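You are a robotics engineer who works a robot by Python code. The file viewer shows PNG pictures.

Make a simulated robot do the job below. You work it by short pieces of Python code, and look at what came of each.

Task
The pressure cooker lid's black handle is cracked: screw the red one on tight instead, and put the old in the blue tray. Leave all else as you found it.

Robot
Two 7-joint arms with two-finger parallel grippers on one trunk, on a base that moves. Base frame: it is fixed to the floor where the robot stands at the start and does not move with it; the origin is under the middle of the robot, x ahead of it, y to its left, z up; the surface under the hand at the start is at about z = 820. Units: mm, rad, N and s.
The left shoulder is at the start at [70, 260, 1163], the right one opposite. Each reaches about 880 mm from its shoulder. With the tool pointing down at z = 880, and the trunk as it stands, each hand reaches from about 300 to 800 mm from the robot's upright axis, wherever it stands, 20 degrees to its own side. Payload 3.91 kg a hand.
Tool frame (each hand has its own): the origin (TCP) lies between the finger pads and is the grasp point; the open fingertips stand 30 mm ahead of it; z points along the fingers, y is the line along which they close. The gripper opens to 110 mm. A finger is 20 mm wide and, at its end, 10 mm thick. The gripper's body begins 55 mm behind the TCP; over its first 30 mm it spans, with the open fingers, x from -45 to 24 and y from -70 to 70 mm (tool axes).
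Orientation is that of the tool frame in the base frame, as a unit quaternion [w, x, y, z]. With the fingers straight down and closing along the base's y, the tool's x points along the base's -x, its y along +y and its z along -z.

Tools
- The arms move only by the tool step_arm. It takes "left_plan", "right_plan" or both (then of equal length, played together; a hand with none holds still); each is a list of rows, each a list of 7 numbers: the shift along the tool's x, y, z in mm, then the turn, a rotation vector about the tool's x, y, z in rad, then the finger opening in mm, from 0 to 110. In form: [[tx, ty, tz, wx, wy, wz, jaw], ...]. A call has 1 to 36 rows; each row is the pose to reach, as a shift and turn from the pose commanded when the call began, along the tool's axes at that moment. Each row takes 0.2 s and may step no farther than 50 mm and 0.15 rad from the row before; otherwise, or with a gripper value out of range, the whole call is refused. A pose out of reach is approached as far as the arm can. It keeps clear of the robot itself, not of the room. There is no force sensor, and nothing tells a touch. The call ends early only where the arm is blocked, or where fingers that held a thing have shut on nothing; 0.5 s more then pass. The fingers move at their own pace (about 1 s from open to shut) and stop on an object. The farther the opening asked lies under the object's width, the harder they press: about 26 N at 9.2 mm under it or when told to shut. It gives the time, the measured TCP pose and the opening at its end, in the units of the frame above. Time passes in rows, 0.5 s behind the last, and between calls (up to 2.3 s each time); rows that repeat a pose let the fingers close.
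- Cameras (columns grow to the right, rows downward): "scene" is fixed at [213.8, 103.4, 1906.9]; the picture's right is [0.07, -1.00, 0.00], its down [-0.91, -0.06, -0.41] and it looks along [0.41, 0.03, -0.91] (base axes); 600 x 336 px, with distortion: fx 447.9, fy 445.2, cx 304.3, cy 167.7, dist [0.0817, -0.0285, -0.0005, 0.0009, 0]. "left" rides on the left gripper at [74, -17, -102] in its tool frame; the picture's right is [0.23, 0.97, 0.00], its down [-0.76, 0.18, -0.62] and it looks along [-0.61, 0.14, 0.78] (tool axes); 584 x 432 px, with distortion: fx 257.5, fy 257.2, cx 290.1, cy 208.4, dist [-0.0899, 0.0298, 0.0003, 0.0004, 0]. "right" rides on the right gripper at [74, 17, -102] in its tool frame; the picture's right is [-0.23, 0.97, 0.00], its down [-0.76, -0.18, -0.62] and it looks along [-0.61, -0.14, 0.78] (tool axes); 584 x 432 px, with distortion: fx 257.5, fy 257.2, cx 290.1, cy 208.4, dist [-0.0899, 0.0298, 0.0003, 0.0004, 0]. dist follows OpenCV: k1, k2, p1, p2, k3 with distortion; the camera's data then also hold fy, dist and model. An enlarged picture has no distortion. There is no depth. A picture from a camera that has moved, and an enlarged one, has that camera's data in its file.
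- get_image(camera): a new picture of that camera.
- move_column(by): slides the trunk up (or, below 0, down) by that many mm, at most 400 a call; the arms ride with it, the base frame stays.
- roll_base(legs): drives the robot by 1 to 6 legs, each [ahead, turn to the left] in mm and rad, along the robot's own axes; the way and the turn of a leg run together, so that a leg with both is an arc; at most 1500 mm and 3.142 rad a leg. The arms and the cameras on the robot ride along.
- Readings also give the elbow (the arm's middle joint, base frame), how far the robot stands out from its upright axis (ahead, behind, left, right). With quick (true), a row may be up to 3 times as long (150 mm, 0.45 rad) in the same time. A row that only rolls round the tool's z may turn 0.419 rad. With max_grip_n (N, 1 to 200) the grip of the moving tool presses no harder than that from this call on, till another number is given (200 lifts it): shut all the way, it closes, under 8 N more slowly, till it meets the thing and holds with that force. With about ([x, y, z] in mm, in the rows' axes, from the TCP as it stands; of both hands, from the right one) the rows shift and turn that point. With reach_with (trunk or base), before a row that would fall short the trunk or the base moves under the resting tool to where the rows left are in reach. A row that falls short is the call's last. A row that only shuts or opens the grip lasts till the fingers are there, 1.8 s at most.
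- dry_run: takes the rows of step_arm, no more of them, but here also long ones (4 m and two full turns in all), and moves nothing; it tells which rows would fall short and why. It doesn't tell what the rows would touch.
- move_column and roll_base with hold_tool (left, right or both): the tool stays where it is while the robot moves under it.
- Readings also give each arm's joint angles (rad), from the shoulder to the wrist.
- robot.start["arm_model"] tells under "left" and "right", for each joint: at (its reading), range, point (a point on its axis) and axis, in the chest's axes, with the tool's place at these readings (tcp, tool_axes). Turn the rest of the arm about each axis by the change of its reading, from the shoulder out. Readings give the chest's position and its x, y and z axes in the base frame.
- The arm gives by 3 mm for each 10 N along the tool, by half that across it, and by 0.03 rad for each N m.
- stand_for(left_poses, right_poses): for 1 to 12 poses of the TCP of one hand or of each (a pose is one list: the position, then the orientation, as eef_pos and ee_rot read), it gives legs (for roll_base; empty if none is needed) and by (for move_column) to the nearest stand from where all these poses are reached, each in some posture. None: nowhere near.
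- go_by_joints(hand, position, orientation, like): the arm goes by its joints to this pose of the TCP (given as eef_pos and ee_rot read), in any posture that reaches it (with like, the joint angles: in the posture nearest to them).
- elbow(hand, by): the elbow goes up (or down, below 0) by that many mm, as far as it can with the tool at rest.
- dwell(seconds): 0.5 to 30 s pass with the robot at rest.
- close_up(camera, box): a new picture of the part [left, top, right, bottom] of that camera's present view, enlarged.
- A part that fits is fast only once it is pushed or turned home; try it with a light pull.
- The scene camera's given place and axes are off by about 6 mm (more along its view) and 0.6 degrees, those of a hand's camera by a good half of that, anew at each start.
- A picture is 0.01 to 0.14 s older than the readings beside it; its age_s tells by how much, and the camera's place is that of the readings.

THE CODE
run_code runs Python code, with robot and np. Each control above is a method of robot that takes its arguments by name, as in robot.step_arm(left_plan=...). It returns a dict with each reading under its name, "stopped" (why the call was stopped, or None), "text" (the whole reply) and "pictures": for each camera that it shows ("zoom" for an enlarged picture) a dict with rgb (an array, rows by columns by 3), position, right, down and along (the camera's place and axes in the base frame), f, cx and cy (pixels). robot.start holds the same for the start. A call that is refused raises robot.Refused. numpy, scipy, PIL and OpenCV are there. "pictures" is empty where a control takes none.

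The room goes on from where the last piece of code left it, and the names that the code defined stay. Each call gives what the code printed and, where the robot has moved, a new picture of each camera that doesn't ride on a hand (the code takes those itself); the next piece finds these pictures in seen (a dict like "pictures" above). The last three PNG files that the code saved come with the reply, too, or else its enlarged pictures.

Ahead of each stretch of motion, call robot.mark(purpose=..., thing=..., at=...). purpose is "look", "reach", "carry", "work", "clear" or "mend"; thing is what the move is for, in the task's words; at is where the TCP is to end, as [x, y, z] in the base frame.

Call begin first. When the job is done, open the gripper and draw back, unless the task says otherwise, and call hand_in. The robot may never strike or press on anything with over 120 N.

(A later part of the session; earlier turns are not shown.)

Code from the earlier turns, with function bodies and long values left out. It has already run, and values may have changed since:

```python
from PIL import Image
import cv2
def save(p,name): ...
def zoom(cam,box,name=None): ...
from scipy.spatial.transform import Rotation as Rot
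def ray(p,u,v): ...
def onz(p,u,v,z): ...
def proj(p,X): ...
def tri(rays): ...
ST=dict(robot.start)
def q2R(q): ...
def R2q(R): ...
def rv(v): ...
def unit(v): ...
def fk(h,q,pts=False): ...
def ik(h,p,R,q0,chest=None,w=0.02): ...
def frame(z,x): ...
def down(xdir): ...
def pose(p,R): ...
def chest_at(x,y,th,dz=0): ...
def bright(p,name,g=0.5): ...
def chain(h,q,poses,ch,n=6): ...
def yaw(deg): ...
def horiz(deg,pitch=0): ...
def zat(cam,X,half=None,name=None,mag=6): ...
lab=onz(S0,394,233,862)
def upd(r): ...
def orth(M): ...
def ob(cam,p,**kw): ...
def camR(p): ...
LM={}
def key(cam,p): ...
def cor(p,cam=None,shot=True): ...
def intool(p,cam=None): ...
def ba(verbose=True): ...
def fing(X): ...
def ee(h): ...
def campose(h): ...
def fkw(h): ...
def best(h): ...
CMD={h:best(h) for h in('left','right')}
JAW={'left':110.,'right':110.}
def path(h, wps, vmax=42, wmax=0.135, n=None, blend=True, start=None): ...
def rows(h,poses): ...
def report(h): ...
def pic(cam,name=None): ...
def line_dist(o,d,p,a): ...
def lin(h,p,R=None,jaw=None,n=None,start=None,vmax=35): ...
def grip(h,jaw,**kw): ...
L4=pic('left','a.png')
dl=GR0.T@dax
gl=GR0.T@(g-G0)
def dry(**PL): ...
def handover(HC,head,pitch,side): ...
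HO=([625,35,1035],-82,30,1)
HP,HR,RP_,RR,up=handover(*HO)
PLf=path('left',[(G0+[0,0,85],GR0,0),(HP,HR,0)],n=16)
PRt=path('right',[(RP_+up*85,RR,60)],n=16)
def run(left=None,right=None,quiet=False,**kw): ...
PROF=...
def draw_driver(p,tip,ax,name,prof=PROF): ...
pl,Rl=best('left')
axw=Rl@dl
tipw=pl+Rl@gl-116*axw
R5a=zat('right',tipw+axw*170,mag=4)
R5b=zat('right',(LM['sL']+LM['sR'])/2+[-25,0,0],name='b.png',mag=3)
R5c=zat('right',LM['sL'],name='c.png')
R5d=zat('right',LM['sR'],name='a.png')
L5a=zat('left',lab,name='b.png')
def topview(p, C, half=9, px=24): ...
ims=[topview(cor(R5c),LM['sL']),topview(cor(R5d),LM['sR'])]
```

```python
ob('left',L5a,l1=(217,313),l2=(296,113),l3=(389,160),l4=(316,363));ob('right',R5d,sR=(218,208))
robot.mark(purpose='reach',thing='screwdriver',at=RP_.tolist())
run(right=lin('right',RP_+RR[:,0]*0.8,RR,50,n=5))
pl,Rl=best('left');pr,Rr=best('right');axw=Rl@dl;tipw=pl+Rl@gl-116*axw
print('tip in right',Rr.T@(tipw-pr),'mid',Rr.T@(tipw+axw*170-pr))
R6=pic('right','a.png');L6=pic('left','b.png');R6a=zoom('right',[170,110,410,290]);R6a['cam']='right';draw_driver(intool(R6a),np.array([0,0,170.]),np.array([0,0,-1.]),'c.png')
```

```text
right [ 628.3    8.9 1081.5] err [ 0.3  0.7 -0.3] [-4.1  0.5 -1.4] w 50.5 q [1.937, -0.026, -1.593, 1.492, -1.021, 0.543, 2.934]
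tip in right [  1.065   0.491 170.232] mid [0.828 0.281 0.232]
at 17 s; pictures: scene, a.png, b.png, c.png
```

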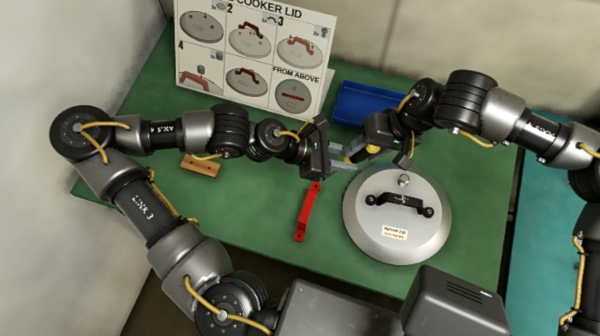

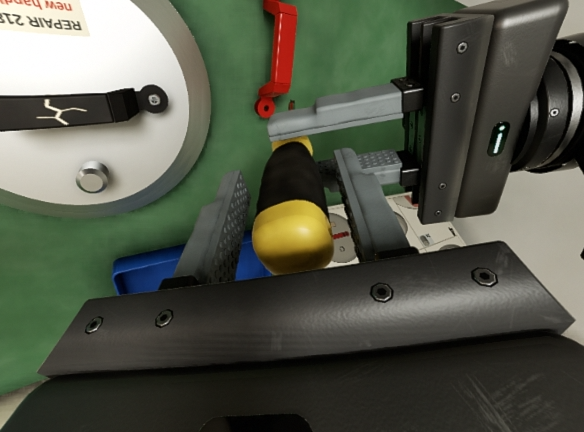

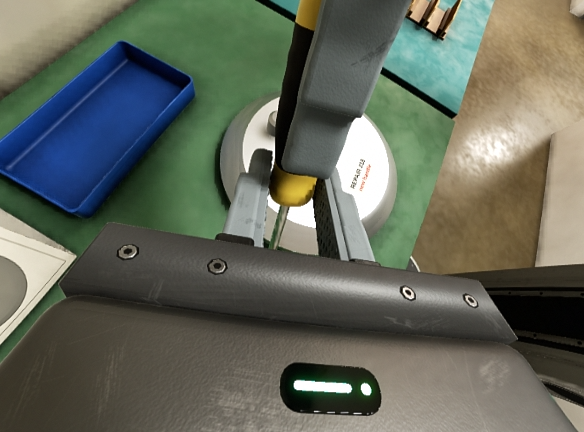

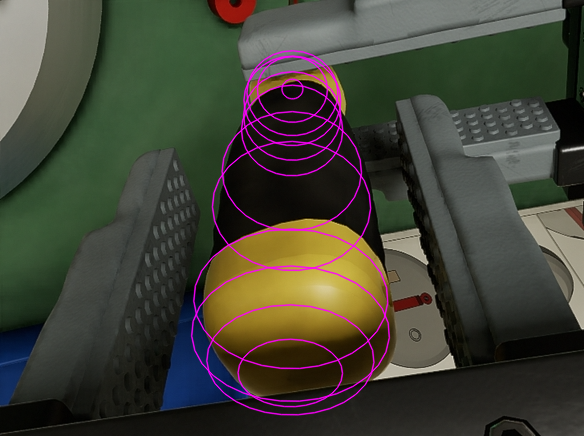

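```python
R6b=zat('right',tipw);draw_driver(intool(R6b),np.array([0,0,170.]),np.array([0,0,-1.]),'a.png',[(0,.5),(15,3)])
L6a=zoom('left',[200,20,440,200]);L6a['cam']='left';im=L6a['rgb'].copy()
def poly(im,p,pts,col=(255,0,255),closed=False): cv2.polylines(im,[(np.array([proj(p,x) for x in pts])*16).astype(np.int32)],closed,col,1,cv2.LINE_AA,4)
c=intool(L6a)
poly(im,c,[Rl.T@(pr+Rr@np.array(v)-pl) for v in([10,25.2,-30],[10,25.2,30],[-10,25.2,30],[-10,25.2,-30])]);Image.fromarray(im).save('b.png')
L4['cam']='left';draw_driver(intool(L4),gl-116*dl,dl,'c.png')
```

```text
at 17 s; pictures: a.png, b.png, c.png
```

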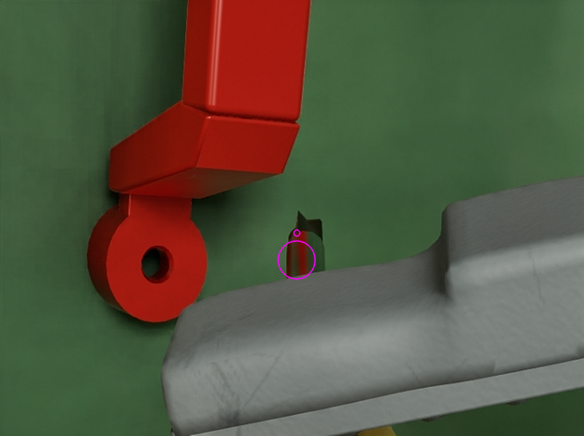

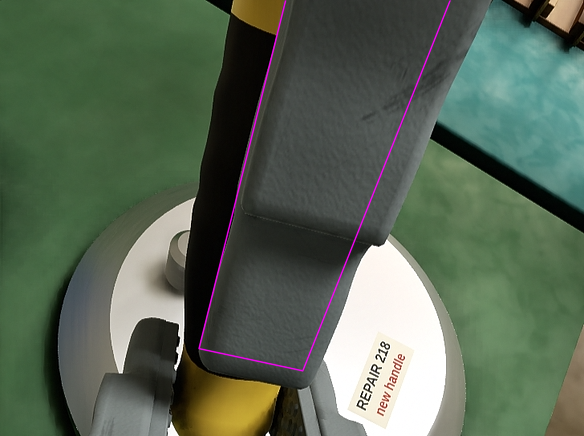

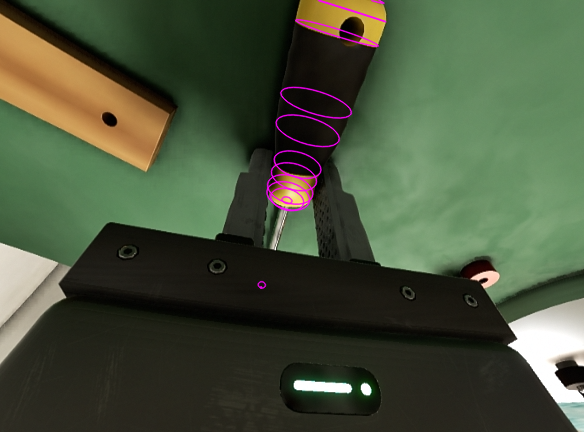

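```python
ob('right',R6b,rF=(157,264))
RG=CMD['right'][0]+RR[:,0]*1.0+RR[:,1]*0.8
run(right=[(RG,RR,44.),(RG,RR,0.)])
pl,Rl=best('left');pr,Rr=best('right');axw=Rl@dl;tipw=pl+Rl@gl-116*axw
print('tip in right',Rr.T@(tipw-pr),'mid',Rr.T@(tipw+axw*170-pr),ST['left_width'])
HOREL=dict(left=CMD['left'],right=CMD['right'],ml=(pl,Rl),mr=(pr,Rr))
R7=pic('right','a.png');R7b=zat('right',tipw);draw_driver(intool(R7b),np.array([0,0,170.]),np.array([0,0,-1.]),'b.png',[(0,.5),(15,3)])
L7=pic('left','c.png')
```

```text
right [ 627.3    9.2 1082.1] err [ 0.4  0.5 -0.1] [-3.8  0.8 -0.6] w 29.1 q [1.937, -0.026, -1.59, 1.494, -1.023, 0.541, 2.936]
tip in right [ -0.289  -0.23  170.578] mid [-0.5   -0.358  0.578] 26.7
at 18 s; pictures: scene, a.png, b.png, c.png
```

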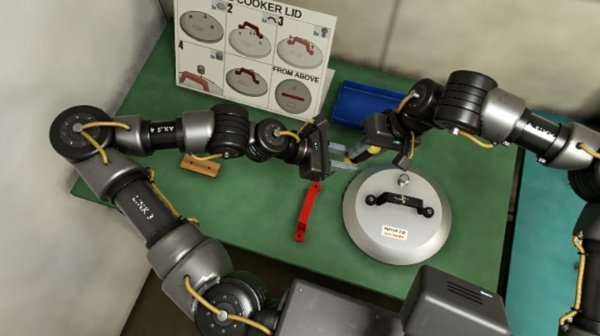

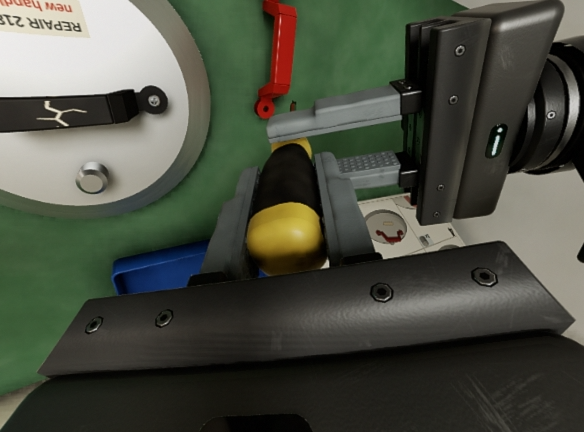

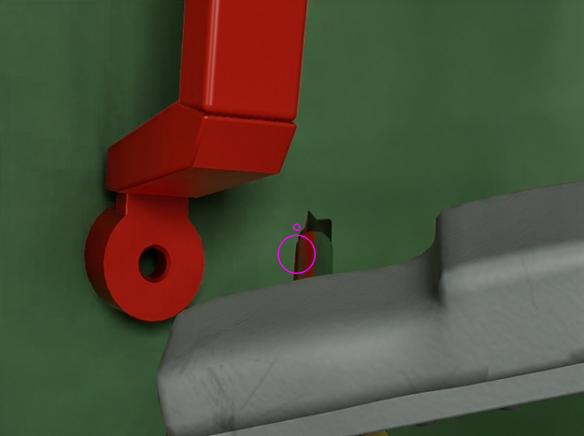

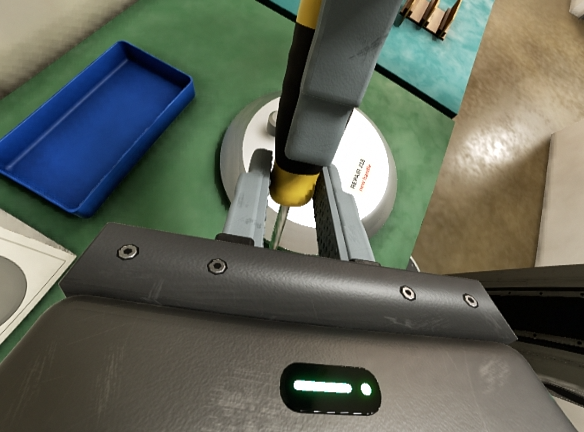

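```python
OBSP=np.array([612,125,950.]);OBSR=horiz(-95,14)
pL,RL=CMD['left']
PLf=[(pL,RL,50.)]*2+path('left',[(pL-RL[:,2]*60,RL,50),(OBSP,OBSR,50)],n=8)
PLf=[(p,R,50.) for p,R,j in PLf]
hov=LM['sL']+[0,0,170+12]
PRt=[(RG,RR,0.)]*4+lin('right',hov,yaw(-165),n=6)
print(dry(left=PLf,right=PRt))
for (p,R,j),(p2,R2,j2) in zip(PLf,PRt):
    t=p2+R2[:,2]*170;f=p+R[:,2]*30;print(f.round(0),t.round(0),np.linalg.norm(np.cross(f-t,R2[:,2])).round(0))
```

```text
every row is in reach
[ 626.   28. 1030.] [615.  93. 935.] 10.0
[ 626.   28. 1030.] [615.  93. 935.] 10.0
[ 624.   40. 1038.] [615.  93. 935.] 5.0
[ 621.   61. 1051.] [615.  93. 935.] 30.0
[ 619.   76. 1050.] [612.  79. 928.] 50.0
[ 617.   82. 1031.] [608.  59. 919.] 62.0
[ 615.   86. 1006.] [603.  34. 910.] 74.0
[613.  90. 981.] [599.   9. 903.] 92.0
[611.  94. 956.] [596. -12. 899.] 110.0
[609.  96. 943.] [594. -27. 897.] 124.0
at 18 s; pictures: scene
```

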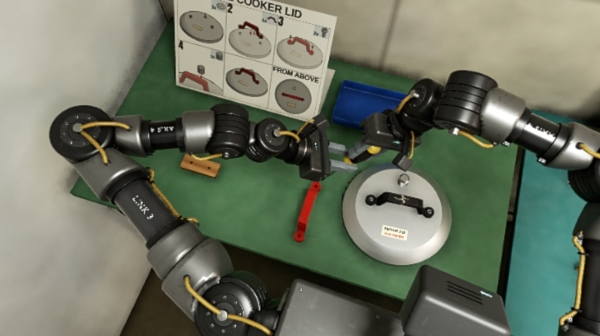

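```python
robot.mark(purpose='carry',thing='screwdriver',at=hov.tolist())
run(left=PLf[1:],right=PRt[1:])
L8=pic('left','a.png');L8a=zat('left',LM['sL']+[0,0,10],name='b.png');R8a=zat('right',LM['sL']+[0,0,5],name='c.png')
```

```text
left [611.8 126.3 948.2] err [-0.2  1.3 -1.8] [-1.6 -2.5  0.4] w 50.8 q [1.532, 1.34, -2.1, 2.15, -0.005, 0.517, -2.096]
right [ 594.5  -25.7 1066.5] err [ 0.2  1.1 -0.4] [ 1.4 -2.   0.7] w 29.1 q [2.182, -0.229, -1.773, 1.527, -1.237, 0.606, 2.848]
at 20 s; pictures: scene, a.png, b.png, c.png
```

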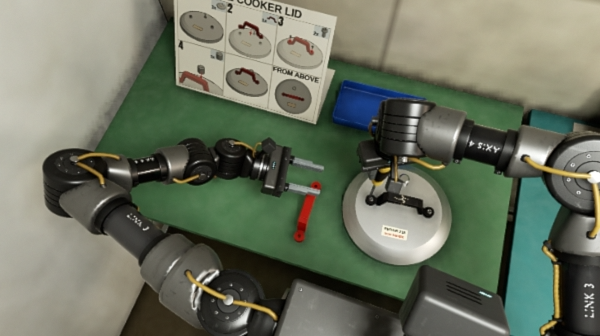

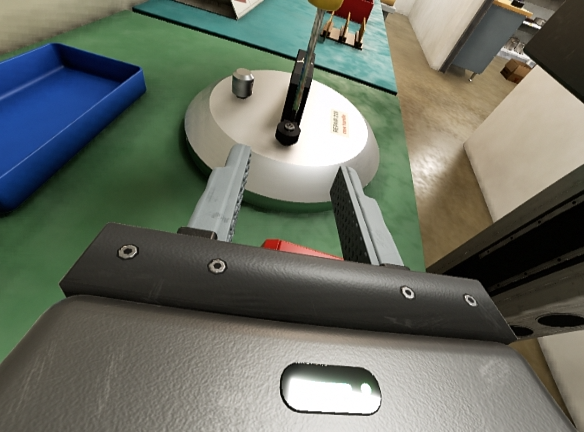

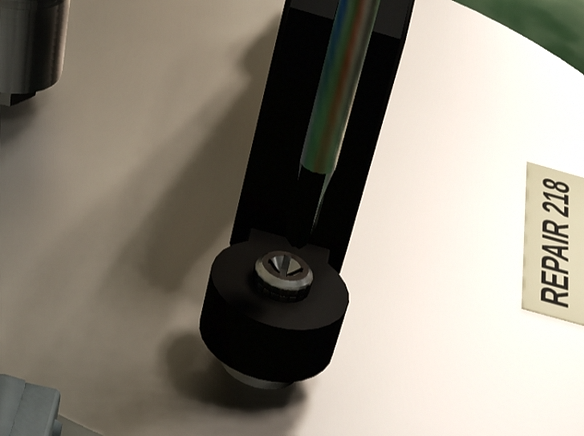

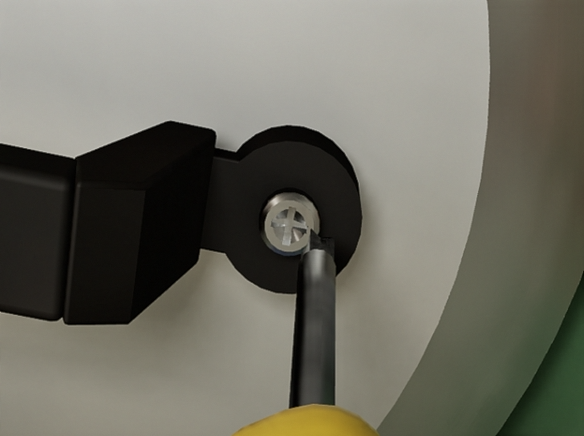

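```python
def crop(p,u,v,name=None,half=70,k=4,g=0.5):
    M=np.float32([[k,0,(half-u)*k],[0,k,(half-v)*k]]);im=cv2.warpAffine(p['rgb'],M,(2*half*k,2*half*k),flags=cv2.INTER_CUBIC)
    im=(255*(im/255.)**g).astype(np.uint8)
    for a in range(int(u-half)//20*20+20,int(u+half),20): x=int((a-u+half)*k);cv2.line(im,(x,0),(x,8),(255,255,0));cv2.putText(im,str(a),(x-12,20),0,.4,(255,255,0))
    for a in range(int(v-half)//20*20+20,int(v+half),20): y=int((a-v+half)*k);cv2.line(im,(0,y),(8,y),(255,255,0));cv2.putText(im,str(a),(10,y+4),0,.4,(255,255,0))
    if name: Image.fromarray(im).save(name)
    return im
crop(L8a,300,230,'a.png',g=0.4);crop(R8a,305,230,'b.png',half=50,k=6)
L8b=zat('left',LM['sL']+[0,0,75],name='c.png',mag=4)
```

```text
at 20 s; pictures: a.png, b.png, c.png
```

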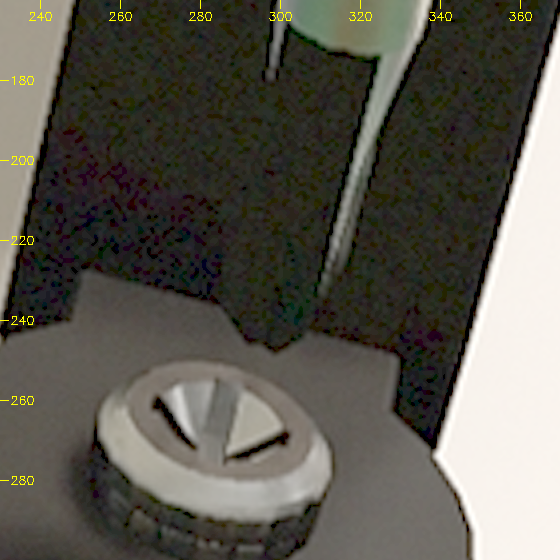

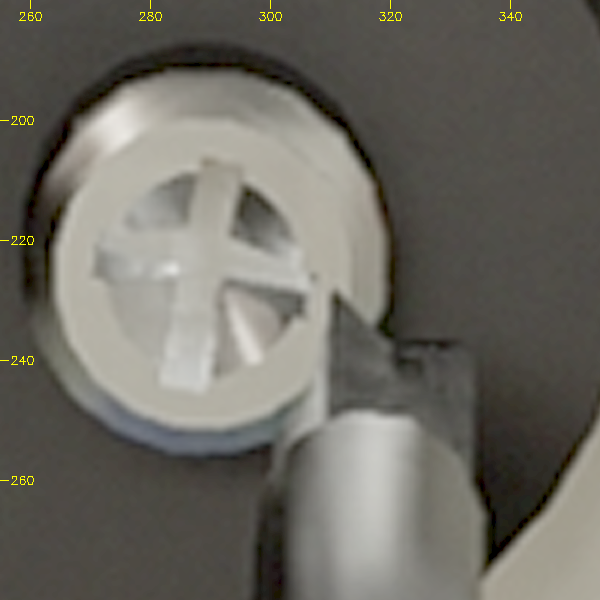

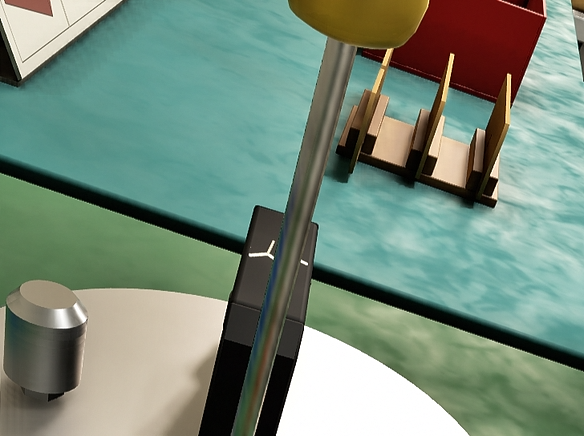

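```python
ob('left',L8a,sL=(285,265),l1=(521,309),l2=(526,162));ob('right',R8a,sL=(288.7,225.5));ob('left',L8b,wt=(45,294))
ba(['sL','sR','rF'])
def plane(p,a,b):
    o,d1=ray(p,*a);_,d2=ray(p,*b);return o,unit(np.cross(d1,d2))
o1,d1=ray(cor(L8a),318,163);_,d2=ray(cor(L8b),341.5,52);n1=unit(np.cross(d1,d2))
o2,n2=plane(cor(R8a),(317,270),(312,400))
axw=unit(np.cross(n1,n2));axw*=np.sign(axw[2])
def onplane(p,uv,o2,n2): o,d=ray(p,*uv);return o+d*((o2-o)@n2)/(d@n2)
tipw=onplane(cor(L8a),(298,246),o2,n2);band=onplane(cor(L8a),(318,163),o2,n2)
print('axis',axw,'tip',tipw,'band',band,tri([ray(cor(L8a),318,163),ray(cor(R8a),317,267)]),'rel screw',tipw-LM['sL'])
def toolpose(p):
    c=cor(p);t=intool(p);R=camR(c)@camR(t).T;return c['position']-R@t['position'],R
for pr,Rr in (best('right'),toolpose(R8a)): print('tip in tool',Rr.T@(tipw-pr),'axis',Rr.T@axw,'at tcp',Rr.T@(tipw+axw*170-pr))
R8=zoom('right',[150,80,430,290]);R8['cam']='right';draw_driver(intool(R8),np.array([0,0,170.]),np.array([0,0,-1.]),'a.png');save(R8,'b.png')
```

```text
rms px 0.89 []
scene [-1.961  0.808 -4.278] [-1.681 -3.42  -3.271] +- [3.4 3.4 1.8]
left [-2.149 -0.334  0.847] [ 2.732  3.748 -1.627] +- [0.4 0.4 0.5]
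right [ 0.397 -4.417  8.442] [ 2.096 -0.149 -4.512] +- [0.4 0.4 0.5]
rF [639.6 108.3 830.5] [0.6 0.6 0.9]
sL [594.4 -27.2 886.1] [0.4 0.4 0.7]
sR [ 573.  -165.6  886. ] [0.5 0.5 0.7]
axis [ 0.004 -0.02   1.   ] tip [593.957 -22.061 893.888] band [594.266 -22.375 909.686] (array([594.233, -22.403, 909.657]), [0.03, 0.03]) rel screw [-0.399  5.091  7.813]
tip in tool [ -0.041   3.551 172.587] axis [-0.001 -0.02  -1.   ] at tcp [-0.268  0.23   2.62 ]
tip in tool [ -0.267   3.177 172.206] axis [-0.002 -0.02  -1.   ] at tcp [-0.555 -0.158  2.239]
at 20 s; pictures: a.png, b.png
```

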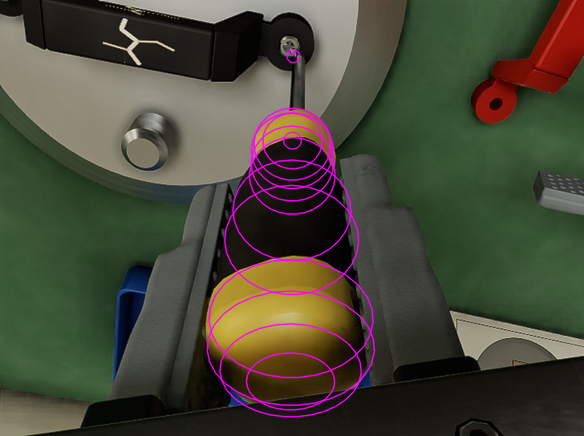

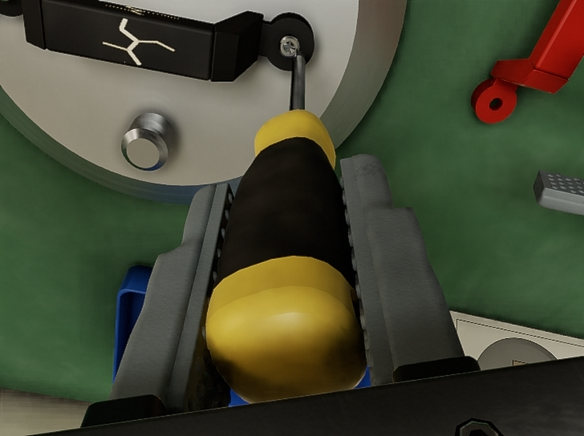

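```python
TIP=np.array([-0.15,3.4,172.4])
Tc=CMD['right'][0]+CMD['right'][1]@TIP;OFF=Tc-tipw;print('cmd-true offset',OFF)
def tp(T,deg): R=yaw(deg);return (np.array(T,float)+OFF-R@TIP,R,0.)
SL=LM['sL'].copy();SR=LM['sR'].copy()
robot.mark(purpose='reach',thing='left screw of the black handle',at=tp(SL+[0,0,-3],-165)[0].tolist())
run(right=[tp(SL+[0,0.8,4],-165),tp(SL+[0,0,0.5],-165),tp(SL+[0,0,-3],-165)])
def look(S,dz=3,tag=None):
    a=zat('left',S+[0,0,dz]);b=zat('right',S+[0,0,dz])
    ua=proj(cor(a),S+[0,0,dz]);ub=proj(cor(b),S+[0,0,dz])
    im=np.hstack([crop(a,*ua,half=90,k=3,g=0.55),crop(b,*ub,half=90,k=3,g=0.6)])
    if tag: Image.fromarray(im).save(tag)
    return a,b
a,b=look(SL,tag='a.png')
```

```text
cmd-true offset [-0.403 -1.506  0.558]
right [ 594.5  -30.7 1056.4] err [-0.2  1.2  0.4] [ 1.7 -3.4 -1.6] w 29.1 q [2.159, -0.215, -1.775, 1.555, -1.232, 0.574, 2.862]
at 21 s; pictures: scene, a.png
```

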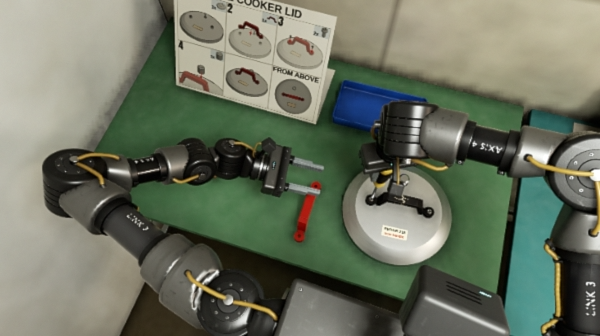

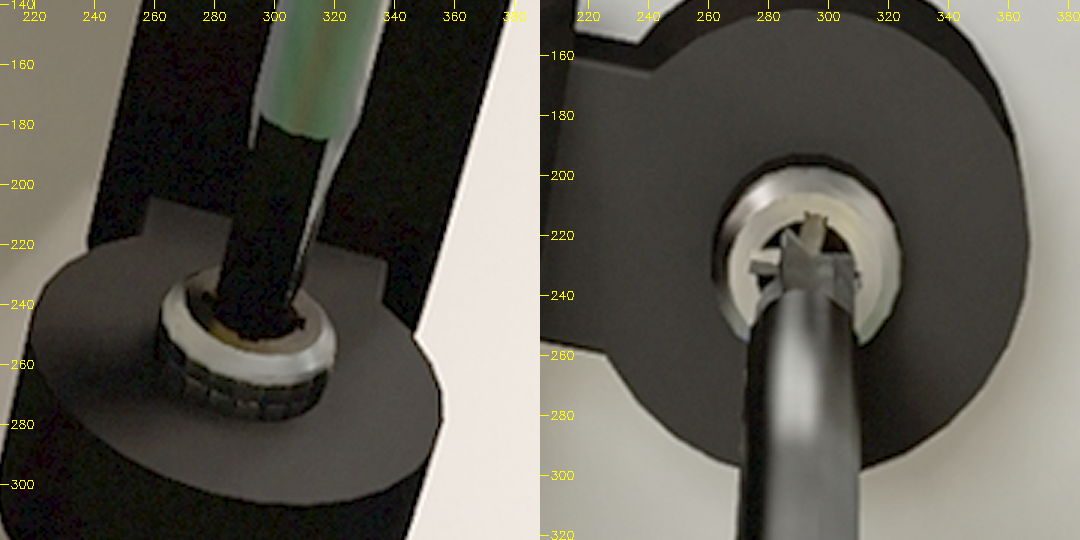

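```python
def rows(h,poses,about=None):
    p0,R0=CMD[h];out=[];prev=np.zeros(3);ab=np.zeros(3) if about is None else np.array(about)
    for p,R,j in poses:
        w=Rot.from_matrix(R0.T@R).as_rotvec();a=np.linalg.norm(w)
        if a>1e-6: w=min([w*(a+2*np.pi*k)/a for k in(-2,-1,0,1)],key=lambda v:np.linalg.norm(v-prev))
        prev=w;out.append([round(float(x),5) for x in np.r_[R0.T@(p+R@ab-p0-R0@ab),w,j]])
    return out
def run(left=None,right=None,quiet=False,**kw):
    PL={h:P for h,P in(('left',left),('right',right)) if P}
    n=max(len(P) for P in PL.values());PL={h:P+[P[-1]]*(n-len(P)) for h,P in PL.items()}
    r=upd(robot.step_arm(**{h+'_plan':rows(h,P,kw.get('about')) for h,P in PL.items()},**kw))
    extra=[l for l in r['text'].split('\n') if not any(l.startswith(k) for k in('time','left_','right_','trunk','robot x','stands','chest')) and 'joints allow' not in l]
    for h,P in PL.items(): CMD[h]=P[-1][:2];JAW[h]=P[-1][2]
    if r['stopped'] or extra: print('!!',r['stopped'],extra)
    for h in PL:
        if not quiet or r['stopped']: report(h)
    if r['stopped']: raise RuntimeError('stopped')
    return r
def turn(S,a0,a1,z0,z1,step=22):
    n=int(np.ceil(abs(a1-a0)/step));return [tp(S+[0,0,z0+(z1-z0)*t],a0+(a1-a0)*t) for t in np.arange(1,n+1)/n]
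robot.mark(purpose='work',thing='left screw of the black handle',at=tp(SL+[0,0,-6],-35)[0].tolist())
P=[tp(SL+[0,0,-6],-165)]+turn(SL,-165,-35,-6,-7,step=13)
try: r=run(right=P,about=TIP.tolist())
except robot.Refused as e: print('refused',e)
a,b=look(SL,tag='a.png')
```

```text
right [ 594.8  -23.7 1055.3] err [-1.2  2.2  3.3] [-10.2   1.2  -1.5] w 28.7 q [2.358, -0.29, -2.058, 1.593, -0.801, 0.735, 0.766]
at 24 s; pictures: scene, a.png
```

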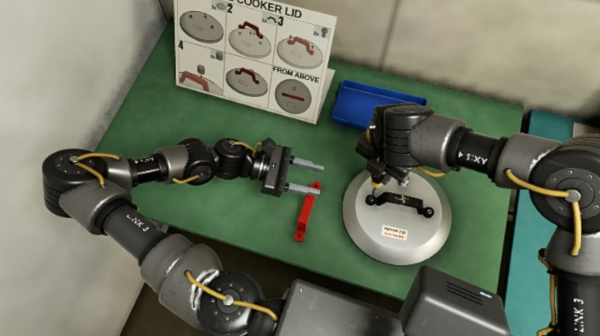

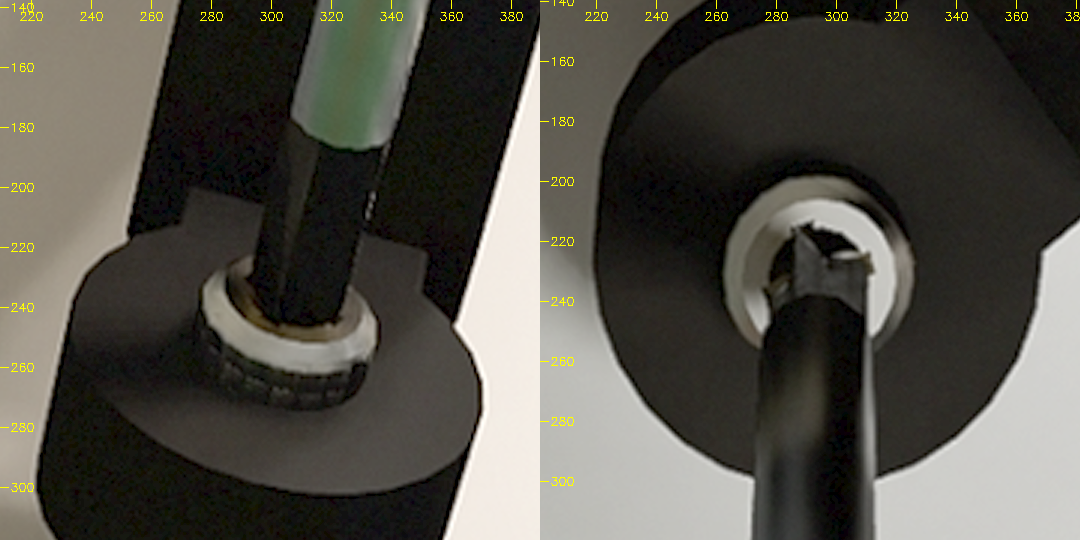

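```python
print(a['cx'],a['cy'],a['position'],proj(cor(a),SL),proj(cor(b),SL),L8a['cx'],L8a['cy'],L8a['position'],ST['chest position'])
L9=zat('left',(SL+lab)/2,mag=3);im=L9['rgb'].copy()
def dots(p,names,name=None):
    im=p['rgb'].copy()
    for n in names:
        u=proj(cor(p),LM[n] if isinstance(n,str) else n);cv2.circle(im,tuple((u*16).astype(int)),48,(255,0,255),1,cv2.LINE_AA,4)
    if name: Image.fromarray(im).save(name)
    return im
dots(L9,['sL','l1','l2','l3','l4','wt'],'a.png')
S9=zat('scene',lab+[30,0,0]);dots(S9,['sL','sR','l1','l2','l3','l4','wt'],'b.png');report('left')
```

```text
310.8 725.2 [ 632.9  205.9 1046.3] [296.029 241.615] [291.148 224.569] 286.8 753.9 [ 635.7  205.1 1043.7] [153.1, -7.3, 1162.7]
left [610.  126.4 949.8] err [-2.   1.4 -0.2] [-0.1 -3.   1.1] w 50.8 q [1.532, 1.34, -2.1, 2.152, -0.007, 0.515, -2.096]
at 24 s; pictures: a.png, b.png
```

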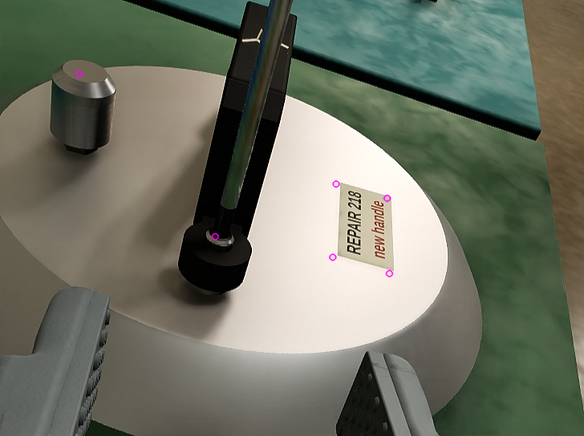

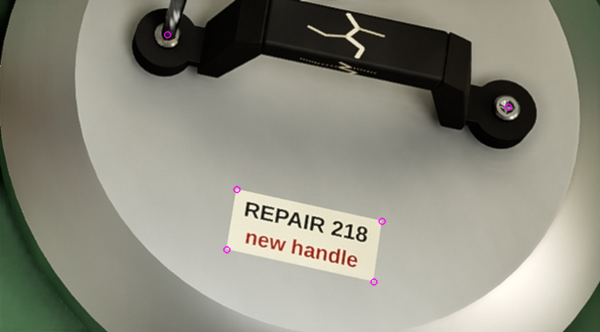

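```python
print([l for l in r['text'].split('\n') if 'allow' in l])
print(dry(right=turn(SL,-35,215,-7,-6,step=10)))
P=turn(SL,-35,165,-7,-6,step=22.5)
try: r=run(right=P,about=TIP.tolist())
except robot.Refused as e: print('refused',e)
print([l for l in r['text'].split('\n') if 'allow' in l])
LFIX={k:cor(L8a)[k] for k in('position','right','down','along')}
def lz(X,mag=6):
    p=dict(L8);p.update(LFIX);u,v=proj(p,X);w=292/mag;h=216/mag;u=min(max(u,w),584-w);v=min(max(v,h),432-h)
    z=zoom('left',[u-w,v-h,u+w,v+h]);z.update(LFIX);return z
def look(S,dz=5,tag='a.png',marks=(0,2,4,6,8,10)):
    a=lz(S+[0,0,dz]);b=zat('right',S+[0,0,dz]);a2=dict(a);im=a['rgb'].copy();side=unit(np.cross(S-a['position'],[0,0,1]))
    for m in marks: poly(im,a,[S+[0,0,m]+side*7,S+[0,0,m]+side*9],(255,255,0));poly(im,a,[S+[0,0,m]-side*7,S+[0,0,m]-side*9],(255,255,0))
    a2['rgb']=im
    im=np.hstack([crop(a2,*proj(a,S+[0,0,dz]),half=90,k=3,g=0.55),crop(b,*proj(cor(b),S+[0,0,dz]),half=90,k=3,g=0.6)])
    Image.fromarray(im).save(tag);return a,b
a,b=look(SL)
```

```text
["right joints allow a turn about the tool's z of: [2.443, 0.0]"]
right hand would fall short: row 23, 24, 25 (row 23: the arm would meet the robot's body; short by 1.0 mm and 0.209 rad; another posture of the arm reaches the last pose)
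right [ 593.4  -30.1 1056.3] err [0.5 1.8 3.3] [ 7.  -1.7 -2.6] w 28.7 q [2.384, -0.271, -2.094, 1.635, -0.721, 0.726, -2.686]
["right joints allow a turn about the tool's z of: [5.934, 0.0]"]
at 26 s; pictures: scene, a.png
```

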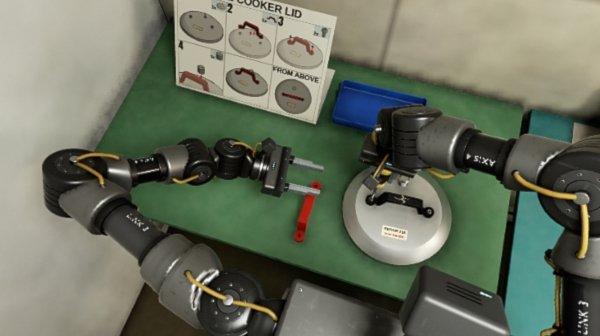

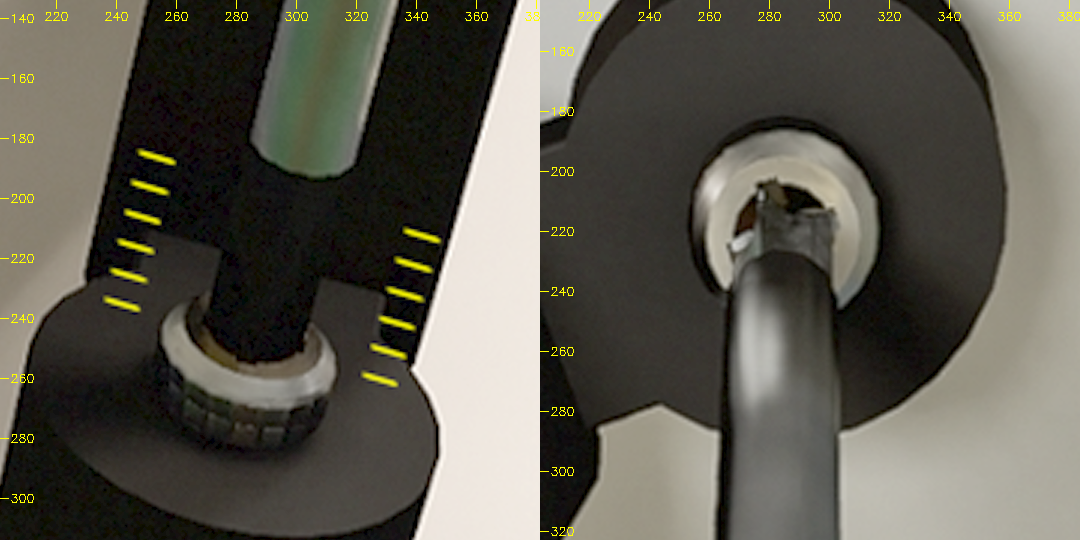

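```python
def sideview(p,S,z0=-8,z1=22,half=9,px=12):
    side=unit(np.cross(S-p['position'],[0,0,1]));W=int(2*half*px);H=int((z1-z0)*px)
    src=[proj(p,S+side*a*half+[0,0,z]) for a,z in((-1,z1),(1,z1),(1,z0),(-1,z0))]
    return cv2.warpPerspective(p['rgb'],cv2.getPerspectiveTransform(np.float32(src),np.float32([[0,0],[W,0],[W,H],[0,H]])),(W,H),flags=cv2.INTER_CUBIC)
ref=sideview(cor(L8a),SL);TPL=ref[int((22+1.6)*12):int((22+6)*12),int(4.5*12):int(13.5*12)]
def rise(a,S):
    m=cv2.matchTemplate(sideview(a,S),TPL,cv2.TM_CCOEFF_NORMED);_,v,_,(x,y)=cv2.minMaxLoc(m);return round((int((22+1.6)*12)-y)/12,2),round(x/12-4.5,2),round(v,2)
print('rise',rise(a,SL))
def stroke(S,a_end,a_start,h,dh,press=7,lift=2.5):
    # from a_end (engaged) lift, go back to a_start, engage, turn to a_end; h: head's rise now
    P=[tp(S+[0,0,h+lift],a_end)]+turn(S,a_end,a_start,h+lift,h+lift,step=22.6)
    P+=[tp(S+[0,0,h-press],a_start)]+turn(S,a_start,a_end,h-press,h+dh-press,step=22.6)
    return P
h=rise(a,SL)[0]
r=run(right=stroke(SL,165,-105,h,1.0),about=TIP.tolist())
a,b=look(SL);print('rise',rise(a,SL))
```

```text
rise (0.42, -0.08, 0.98)
right [ 592.1  -29.7 1059.1] err [-0.8  2.2  5.6] [ 2.6 -6.4 -9. ] w 28.7 q [2.396, -0.272, -2.094, 1.639, -0.717, 0.731, -2.676]
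rise (0.5, -0.58, 0.98)
at 32 s; pictures: scene, a.png
```

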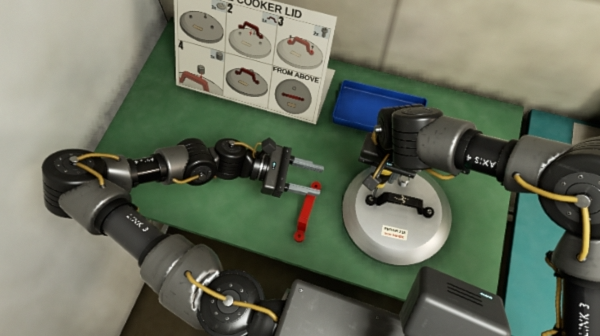

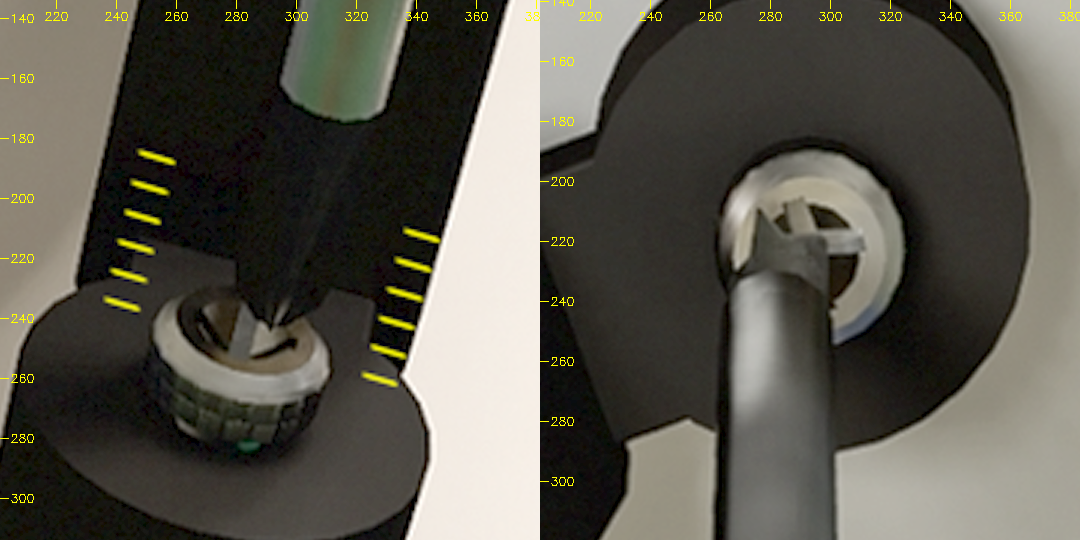

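```python
def toolview(p,z=168,half=10,px=16):
    c=intool(p,'right');n=int(2*half*px)
    src=[proj(c,np.array([x*half,y*half,z])) for x,y in((1,-1),(1,1),(-1,1),(-1,-1))]
    im=cv2.warpPerspective(p['rgb'],cv2.getPerspectiveTransform(np.float32(src),np.float32([[0,0],[n,0],[n,n],[0,n]])),(n,n),flags=cv2.INTER_CUBIC)
    im=(255*(im/255.)**.6).astype(np.uint8)
    for k in range(-half,half+1,2):
        q=int((k+half)*px);cv2.line(im,(q,0),(q,6 if k else n),(255,255,0));cv2.line(im,(0,q),(6 if k else n,q),(255,255,0))
    return im
Image.fromarray(np.hstack([toolview(R8a),toolview(b)])).save('a.png')
R10=zoom('right',[150,80,430,290],'b.png')
S10=zat('scene',lab+[30,0,0]);dots(S10,['sL','sR','l1','l2','l3','l4','wt'],'c.png')
print(rows('right',stroke(SL,165,-105,h,1.0),TIP)[:16])
```

```text
[[-0.0, 0.0, -8.5, 0.0, 0.0, 0.0, 0.0], [-0.0, 0.0, -8.5, 0.0, 0.0, 0.3927, 0.0], [-0.0, 0.0, -8.5, 0.0, 0.0, 0.7854, 0.0], [-0.0, 0.0, -8.5, 0.0, 0.0, 1.1781, 0.0], [-0.0, 0.0, -8.5, 0.0, 0.0, 1.5708, 0.0], [-0.0, 0.0, -8.5, 0.0, 0.0, 1.9635, 0.0], [-0.0, 0.0, -8.5, 0.0, 0.0, 2.35619, 0.0], [-0.0, 0.0, -8.5, 0.0, 0.0, 2.74889, 0.0], [-0.0, 0.0, -8.5, 0.0, 0.0, 3.14159, 0.0], [-0.0, 0.0, -8.5, 0.0, 0.0, 3.53429, 0.0], [-0.0, 0.0, -8.5, 0.0, 0.0, 3.92699, 0.0], [-0.0, 0.0, -8.5, 0.0, 0.0, 4.31969, 0.0], [-0.0, 0.0, -8.5, 0.0, 0.0, 4.71239, 0.0], [-0.0, 0.0, 1.0, 0.0, 0.0, 4.71239, 0.0], [-0.0, 0.0, 0.91667, 0.0, 0.0, 4.31969, 0.0], [-0.0, 0.0, 0.83333, 0.0, 0.0, 3.92699, 0.0]]
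at 32 s; pictures: a.png, b.png, c.png
```

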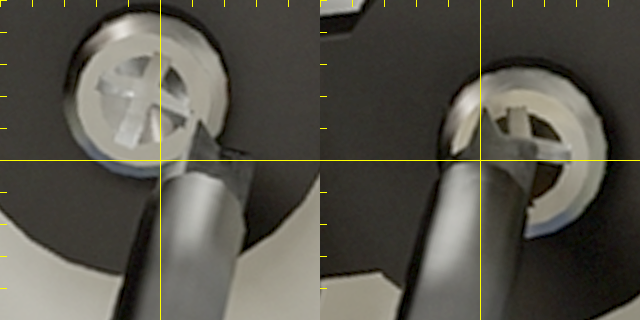

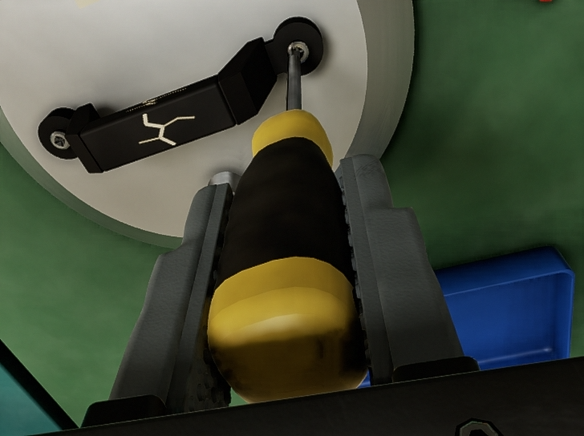

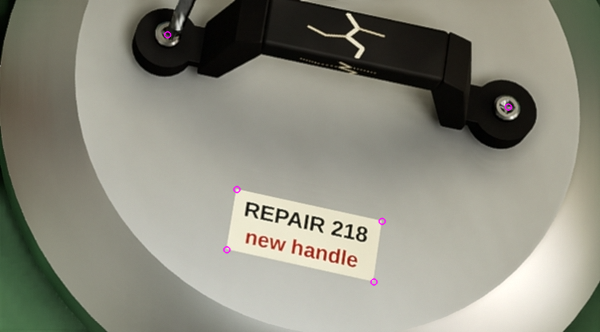

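```python
TIP=np.array([0.5,1.1,172.4])
robot.mark(purpose='mend',thing='left screw of the black handle',at=tp(SL+[0,0,2.5],-105)[0].tolist())
r=run(right=[tp(SL+[0,0,2.5],165)]+turn(SL,165,-105,2.5,2.5,step=22.6),about=TIP.tolist())
a,b=look(SL);print('rise',rise(a,SL));Image.fromarray(toolview(b,px=24)).save('b.png')
```

```text
right [ 594.9  -28.4 1062. ] err [-0.2  0.   0.5] [-1.7 -1.5 -2.5] w 28.7 q [2.178, -0.225, -1.784, 1.539, -1.227, 0.599, 1.81]
rise (1.08, 0.5, 0.98)
at 35 s; pictures: scene, a.png, b.png
```

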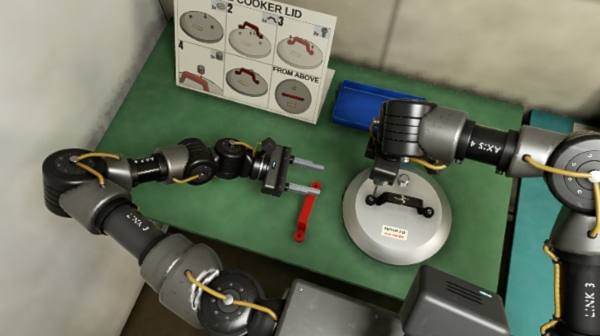

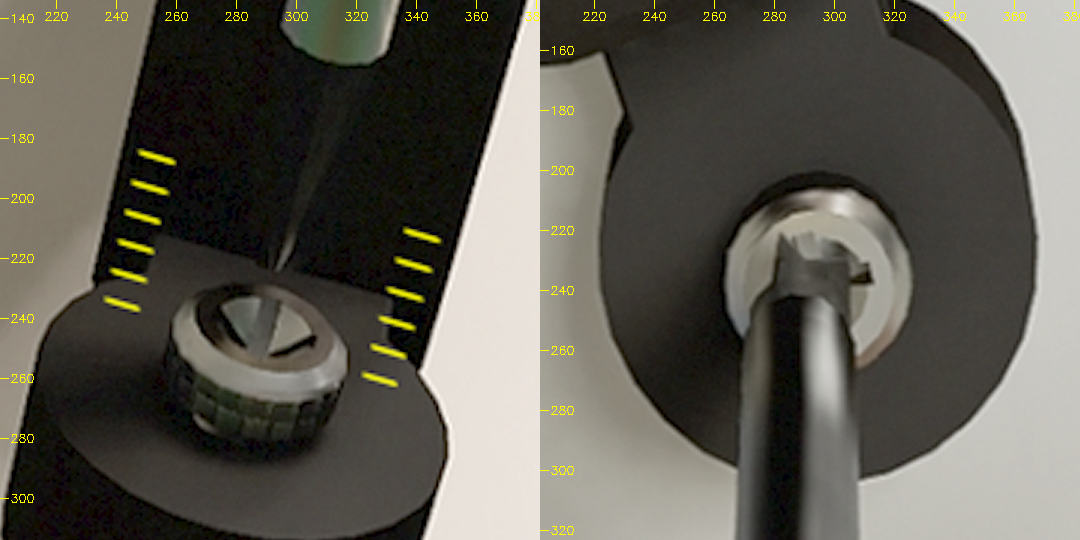

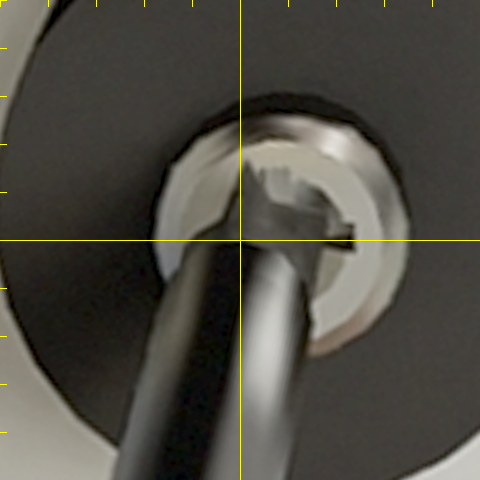

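```python
def anchored(p,X,uv):
    # shift the camera sideways so that X falls on pixel uv
    q=dict(p);o,d=ray(p,*uv);q['position']=X-d*((X-o)@d);return q
Sx=SL+[0,0,1.0]
ca=anchored(a,Sx,(289,244.5));cb=anchored(cor(b),Sx,(295,239))
o2,n2=plane(cb,(288.7,260),(288.0,320));t=onplane(ca,(293,225.5),o2,n2);print('tip rel screw',t-Sx)
ct=intool(b);Rr=camR(cb)@camR(ct).T;pr=cb['position']-Rr@ct['position'];print('tip in tool',Rr.T@(t-pr))
FT=ref[int((22+7.6)*12):int((22+8)*12)]
refw=sideview(cor(L8a),SL,z0=-24,z1=6,half=18);FTPL=refw[int((6+8.5)*12):int((6+22)*12),2*12:34*12]
def rise(a,S):
    m=cv2.matchTemplate(sideview(a,S),TPL,cv2.TM_CCOEFF_NORMED);_,v,_,(x,y)=cv2.minMaxLoc(m);hz=(int((22+1.6)*12)-y)/12;hx=x/12-4.5
    m=cv2.matchTemplate(sideview(a,S,z0=-24,z1=6,half=18),FTPL,cv2.TM_CCOEFF_NORMED);_,v2,_,(x,y)=cv2.minMaxLoc(m);fz=(int((6+8.5)*12)-y)/12;fx=x/12-2
    return round(hz-fz,2),round(hx-fx,2),round(v,2),'foot',round(fx,2),round(fz,2),round(v2,2)
print(rise(a,SL))
```

```text
tip rel screw [-0.354 -2.85   2.066]
tip in tool [  0.791   0.936 173.13 ]
(1.42, 0.0, 0.98, 'foot', 0.5, -0.33, 1.0)
at 35 s; pictures: none, as the robot has not moved
```

```python
from scipy.ndimage import map_coordinates, gaussian_filter
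def projN(p,X):
    X=np.asarray(X,float)-p['position'];z=X@p['along'];return p['cx']+p['f']*(X@p['right'])/z,p['cy']+p['f']*(X@p['down'])/z
def fitcirc(p,C,ex,ey,circs,ang,rng=4,step=0.1):
    # circs: (radius, offset vector); returns the in-plane shift with the strongest edges
    g=gaussian_filter(np.sqrt(p['rgb'].astype(float)),(0.7,0.7,0));d=np.arange(-rng,rng+1e-6,step);A,B=np.meshgrid(d,d,indexing='ij');sc=np.zeros(A.shape)
    U=np.cos(ang)[:,None]*ex+np.sin(ang)[:,None]*ey;base=C+A[...,None,None]*ex+B[...,None,None]*ey
    for r,off in circs:
        v=[]
        for rr in(r-.22,r+.22):
            x,y=projN(p,base+off+rr*U);v.append(np.stack([map_coordinates(g[...,c],[y,x],order=1,mode='nearest') for c in range(3)],-1))
        sc+=np.sqrt(np.linalg.norm(v[0]-v[1],axis=-1)).mean(-1)
    i,j=np.unravel_index(sc.argmax(),sc.shape);return C+d[i]*ex+d[j]*ey,round(float(sc.max()/np.median(sc)),2)
EX,EY,EZ=np.eye(3)
def screw_in_tool(b,gap):
    return fitcirc(intool(b),TIP+[0,0,gap],EX,EY,[(4.4,np.zeros(3)),(5.35,EZ*1.0)],np.radians(np.arange(-105,135,6)))
print(screw_in_tool(b,1.4))
OFF=OFF+[0.3,2.0,0]
h=1.4
robot.mark(purpose='work',thing='left screw of the black handle',at=tp(SL+[0,0,-4],165)[0].tolist())
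r=run(right=[tp(SL+[0,0,h-0.5],-105),tp(SL+[0,0,h-7],-105)]+turn(SL,-105,165,h-7,h+1-7,step=22.6),about=TIP.tolist())
a,b=look(SL);print('rise',rise(a,SL),screw_in_tool(b,-3))
```

```text
(array([ -1.8,   1.3, 173.8]), 2.9)
right [ 595.1  -27.2 1057.3] err [0.7 0.6 2.8] [-7.3 -0.8 -2.1] w 28.7 q [2.379, -0.286, -2.079, 1.609, -0.761, 0.738, -2.705]
rise (2.17, -0.08, 0.97, 'foot', -0.08, -1.08, 1.0) (array([  0.1,   0.3, 169.4]), 2.35)
at 38 s; pictures: scene, a.png
```

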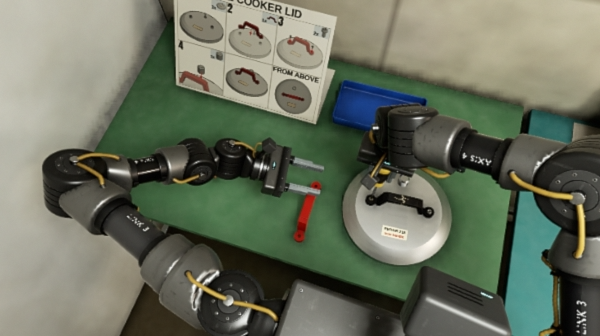

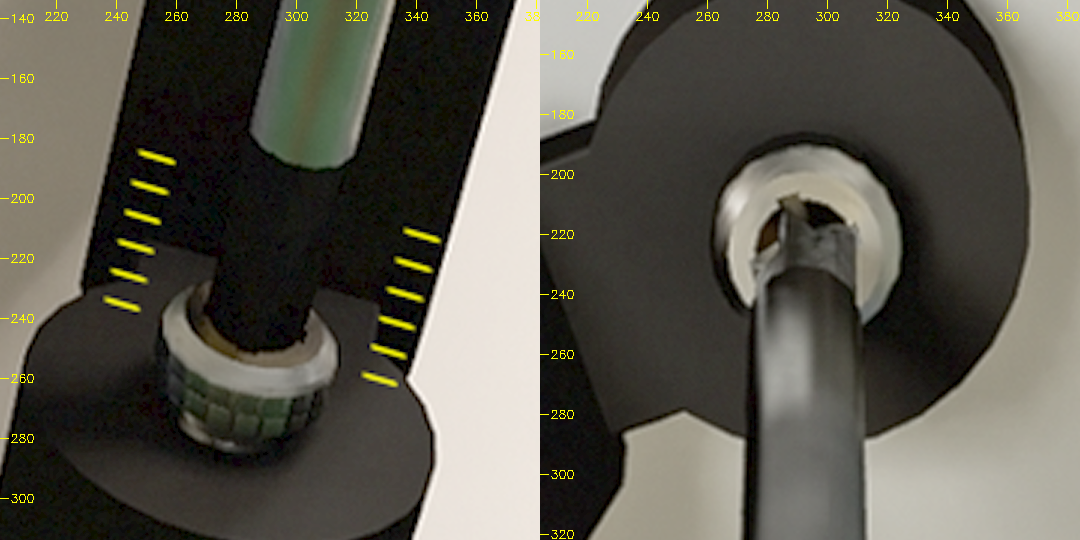

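```python
TIP=np.array([0.3,0.7,172.4])
def cycle(S,h,dh,a_from,a_to,press=6.5,meas=None,cur=None):
    global OFF
    cur=a_to if cur is None else cur
    run(right=[tp(S+[0,0,h+2],cur)]+turn(S,cur,a_from,h+2,h+2,step=22.6),about=TIP.tolist(),quiet=True)
    b=zat('right',S+[0,0,h]);X,q=screw_in_tool(b,2.3);e=X-TIP;e[2]=0;ew=yaw(a_from)@e
    print(' aim',ew[:2].round(1),q,end=' ')
    if np.linalg.norm(ew)>3 or q<1.7: look(S+[0,0,h]);raise RuntimeError('check aim')
    OFF=OFF+0.7*ew
    run(right=[tp(S+[0,0,h-1.5],a_from),tp(S+[0,0,h-press],a_from)]+turn(S,a_from,a_to,h-press,h+dh-press,step=22.6),about=TIP.tolist(),quiet=True)
    a,b=look(S);X,q=screw_in_tool(b,-3);p,R=best('right');tz=(p+R@TIP)[2]-S[2]
    m=rise(a,S) if meas is None else meas(a,S)
    print('in',(X-TIP)[:2].round(1),q,'tipz',round(tz,1),'w',ST['right_width'],'rise',m)
    return m[0],np.linalg.norm((X-TIP)[:2])
h=2.17
for i in range(2):
    h2,e=cycle(SL,h,0.75,-105,165);d=h2-h;h=h2
    if e>1.2 or d<0.35: break
```

```text
aim [ 0.2 -0.5] 2.48 in [-0.2 -0.6] 2.36 tipz -1.1 w 28.7 rise (2.83, 0.0, 0.95, 'foot', 0.0, -0.67, 1.0)
 aim [ 0.  -0.2] 2.4 in [ 0.1 -0.5] 2.28 tipz 0.6 w 28.7 rise (3.67, 0.0, 0.95, 'foot', 0.17, -0.67, 1.0)
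at 51 s; pictures: scene, a.png
```

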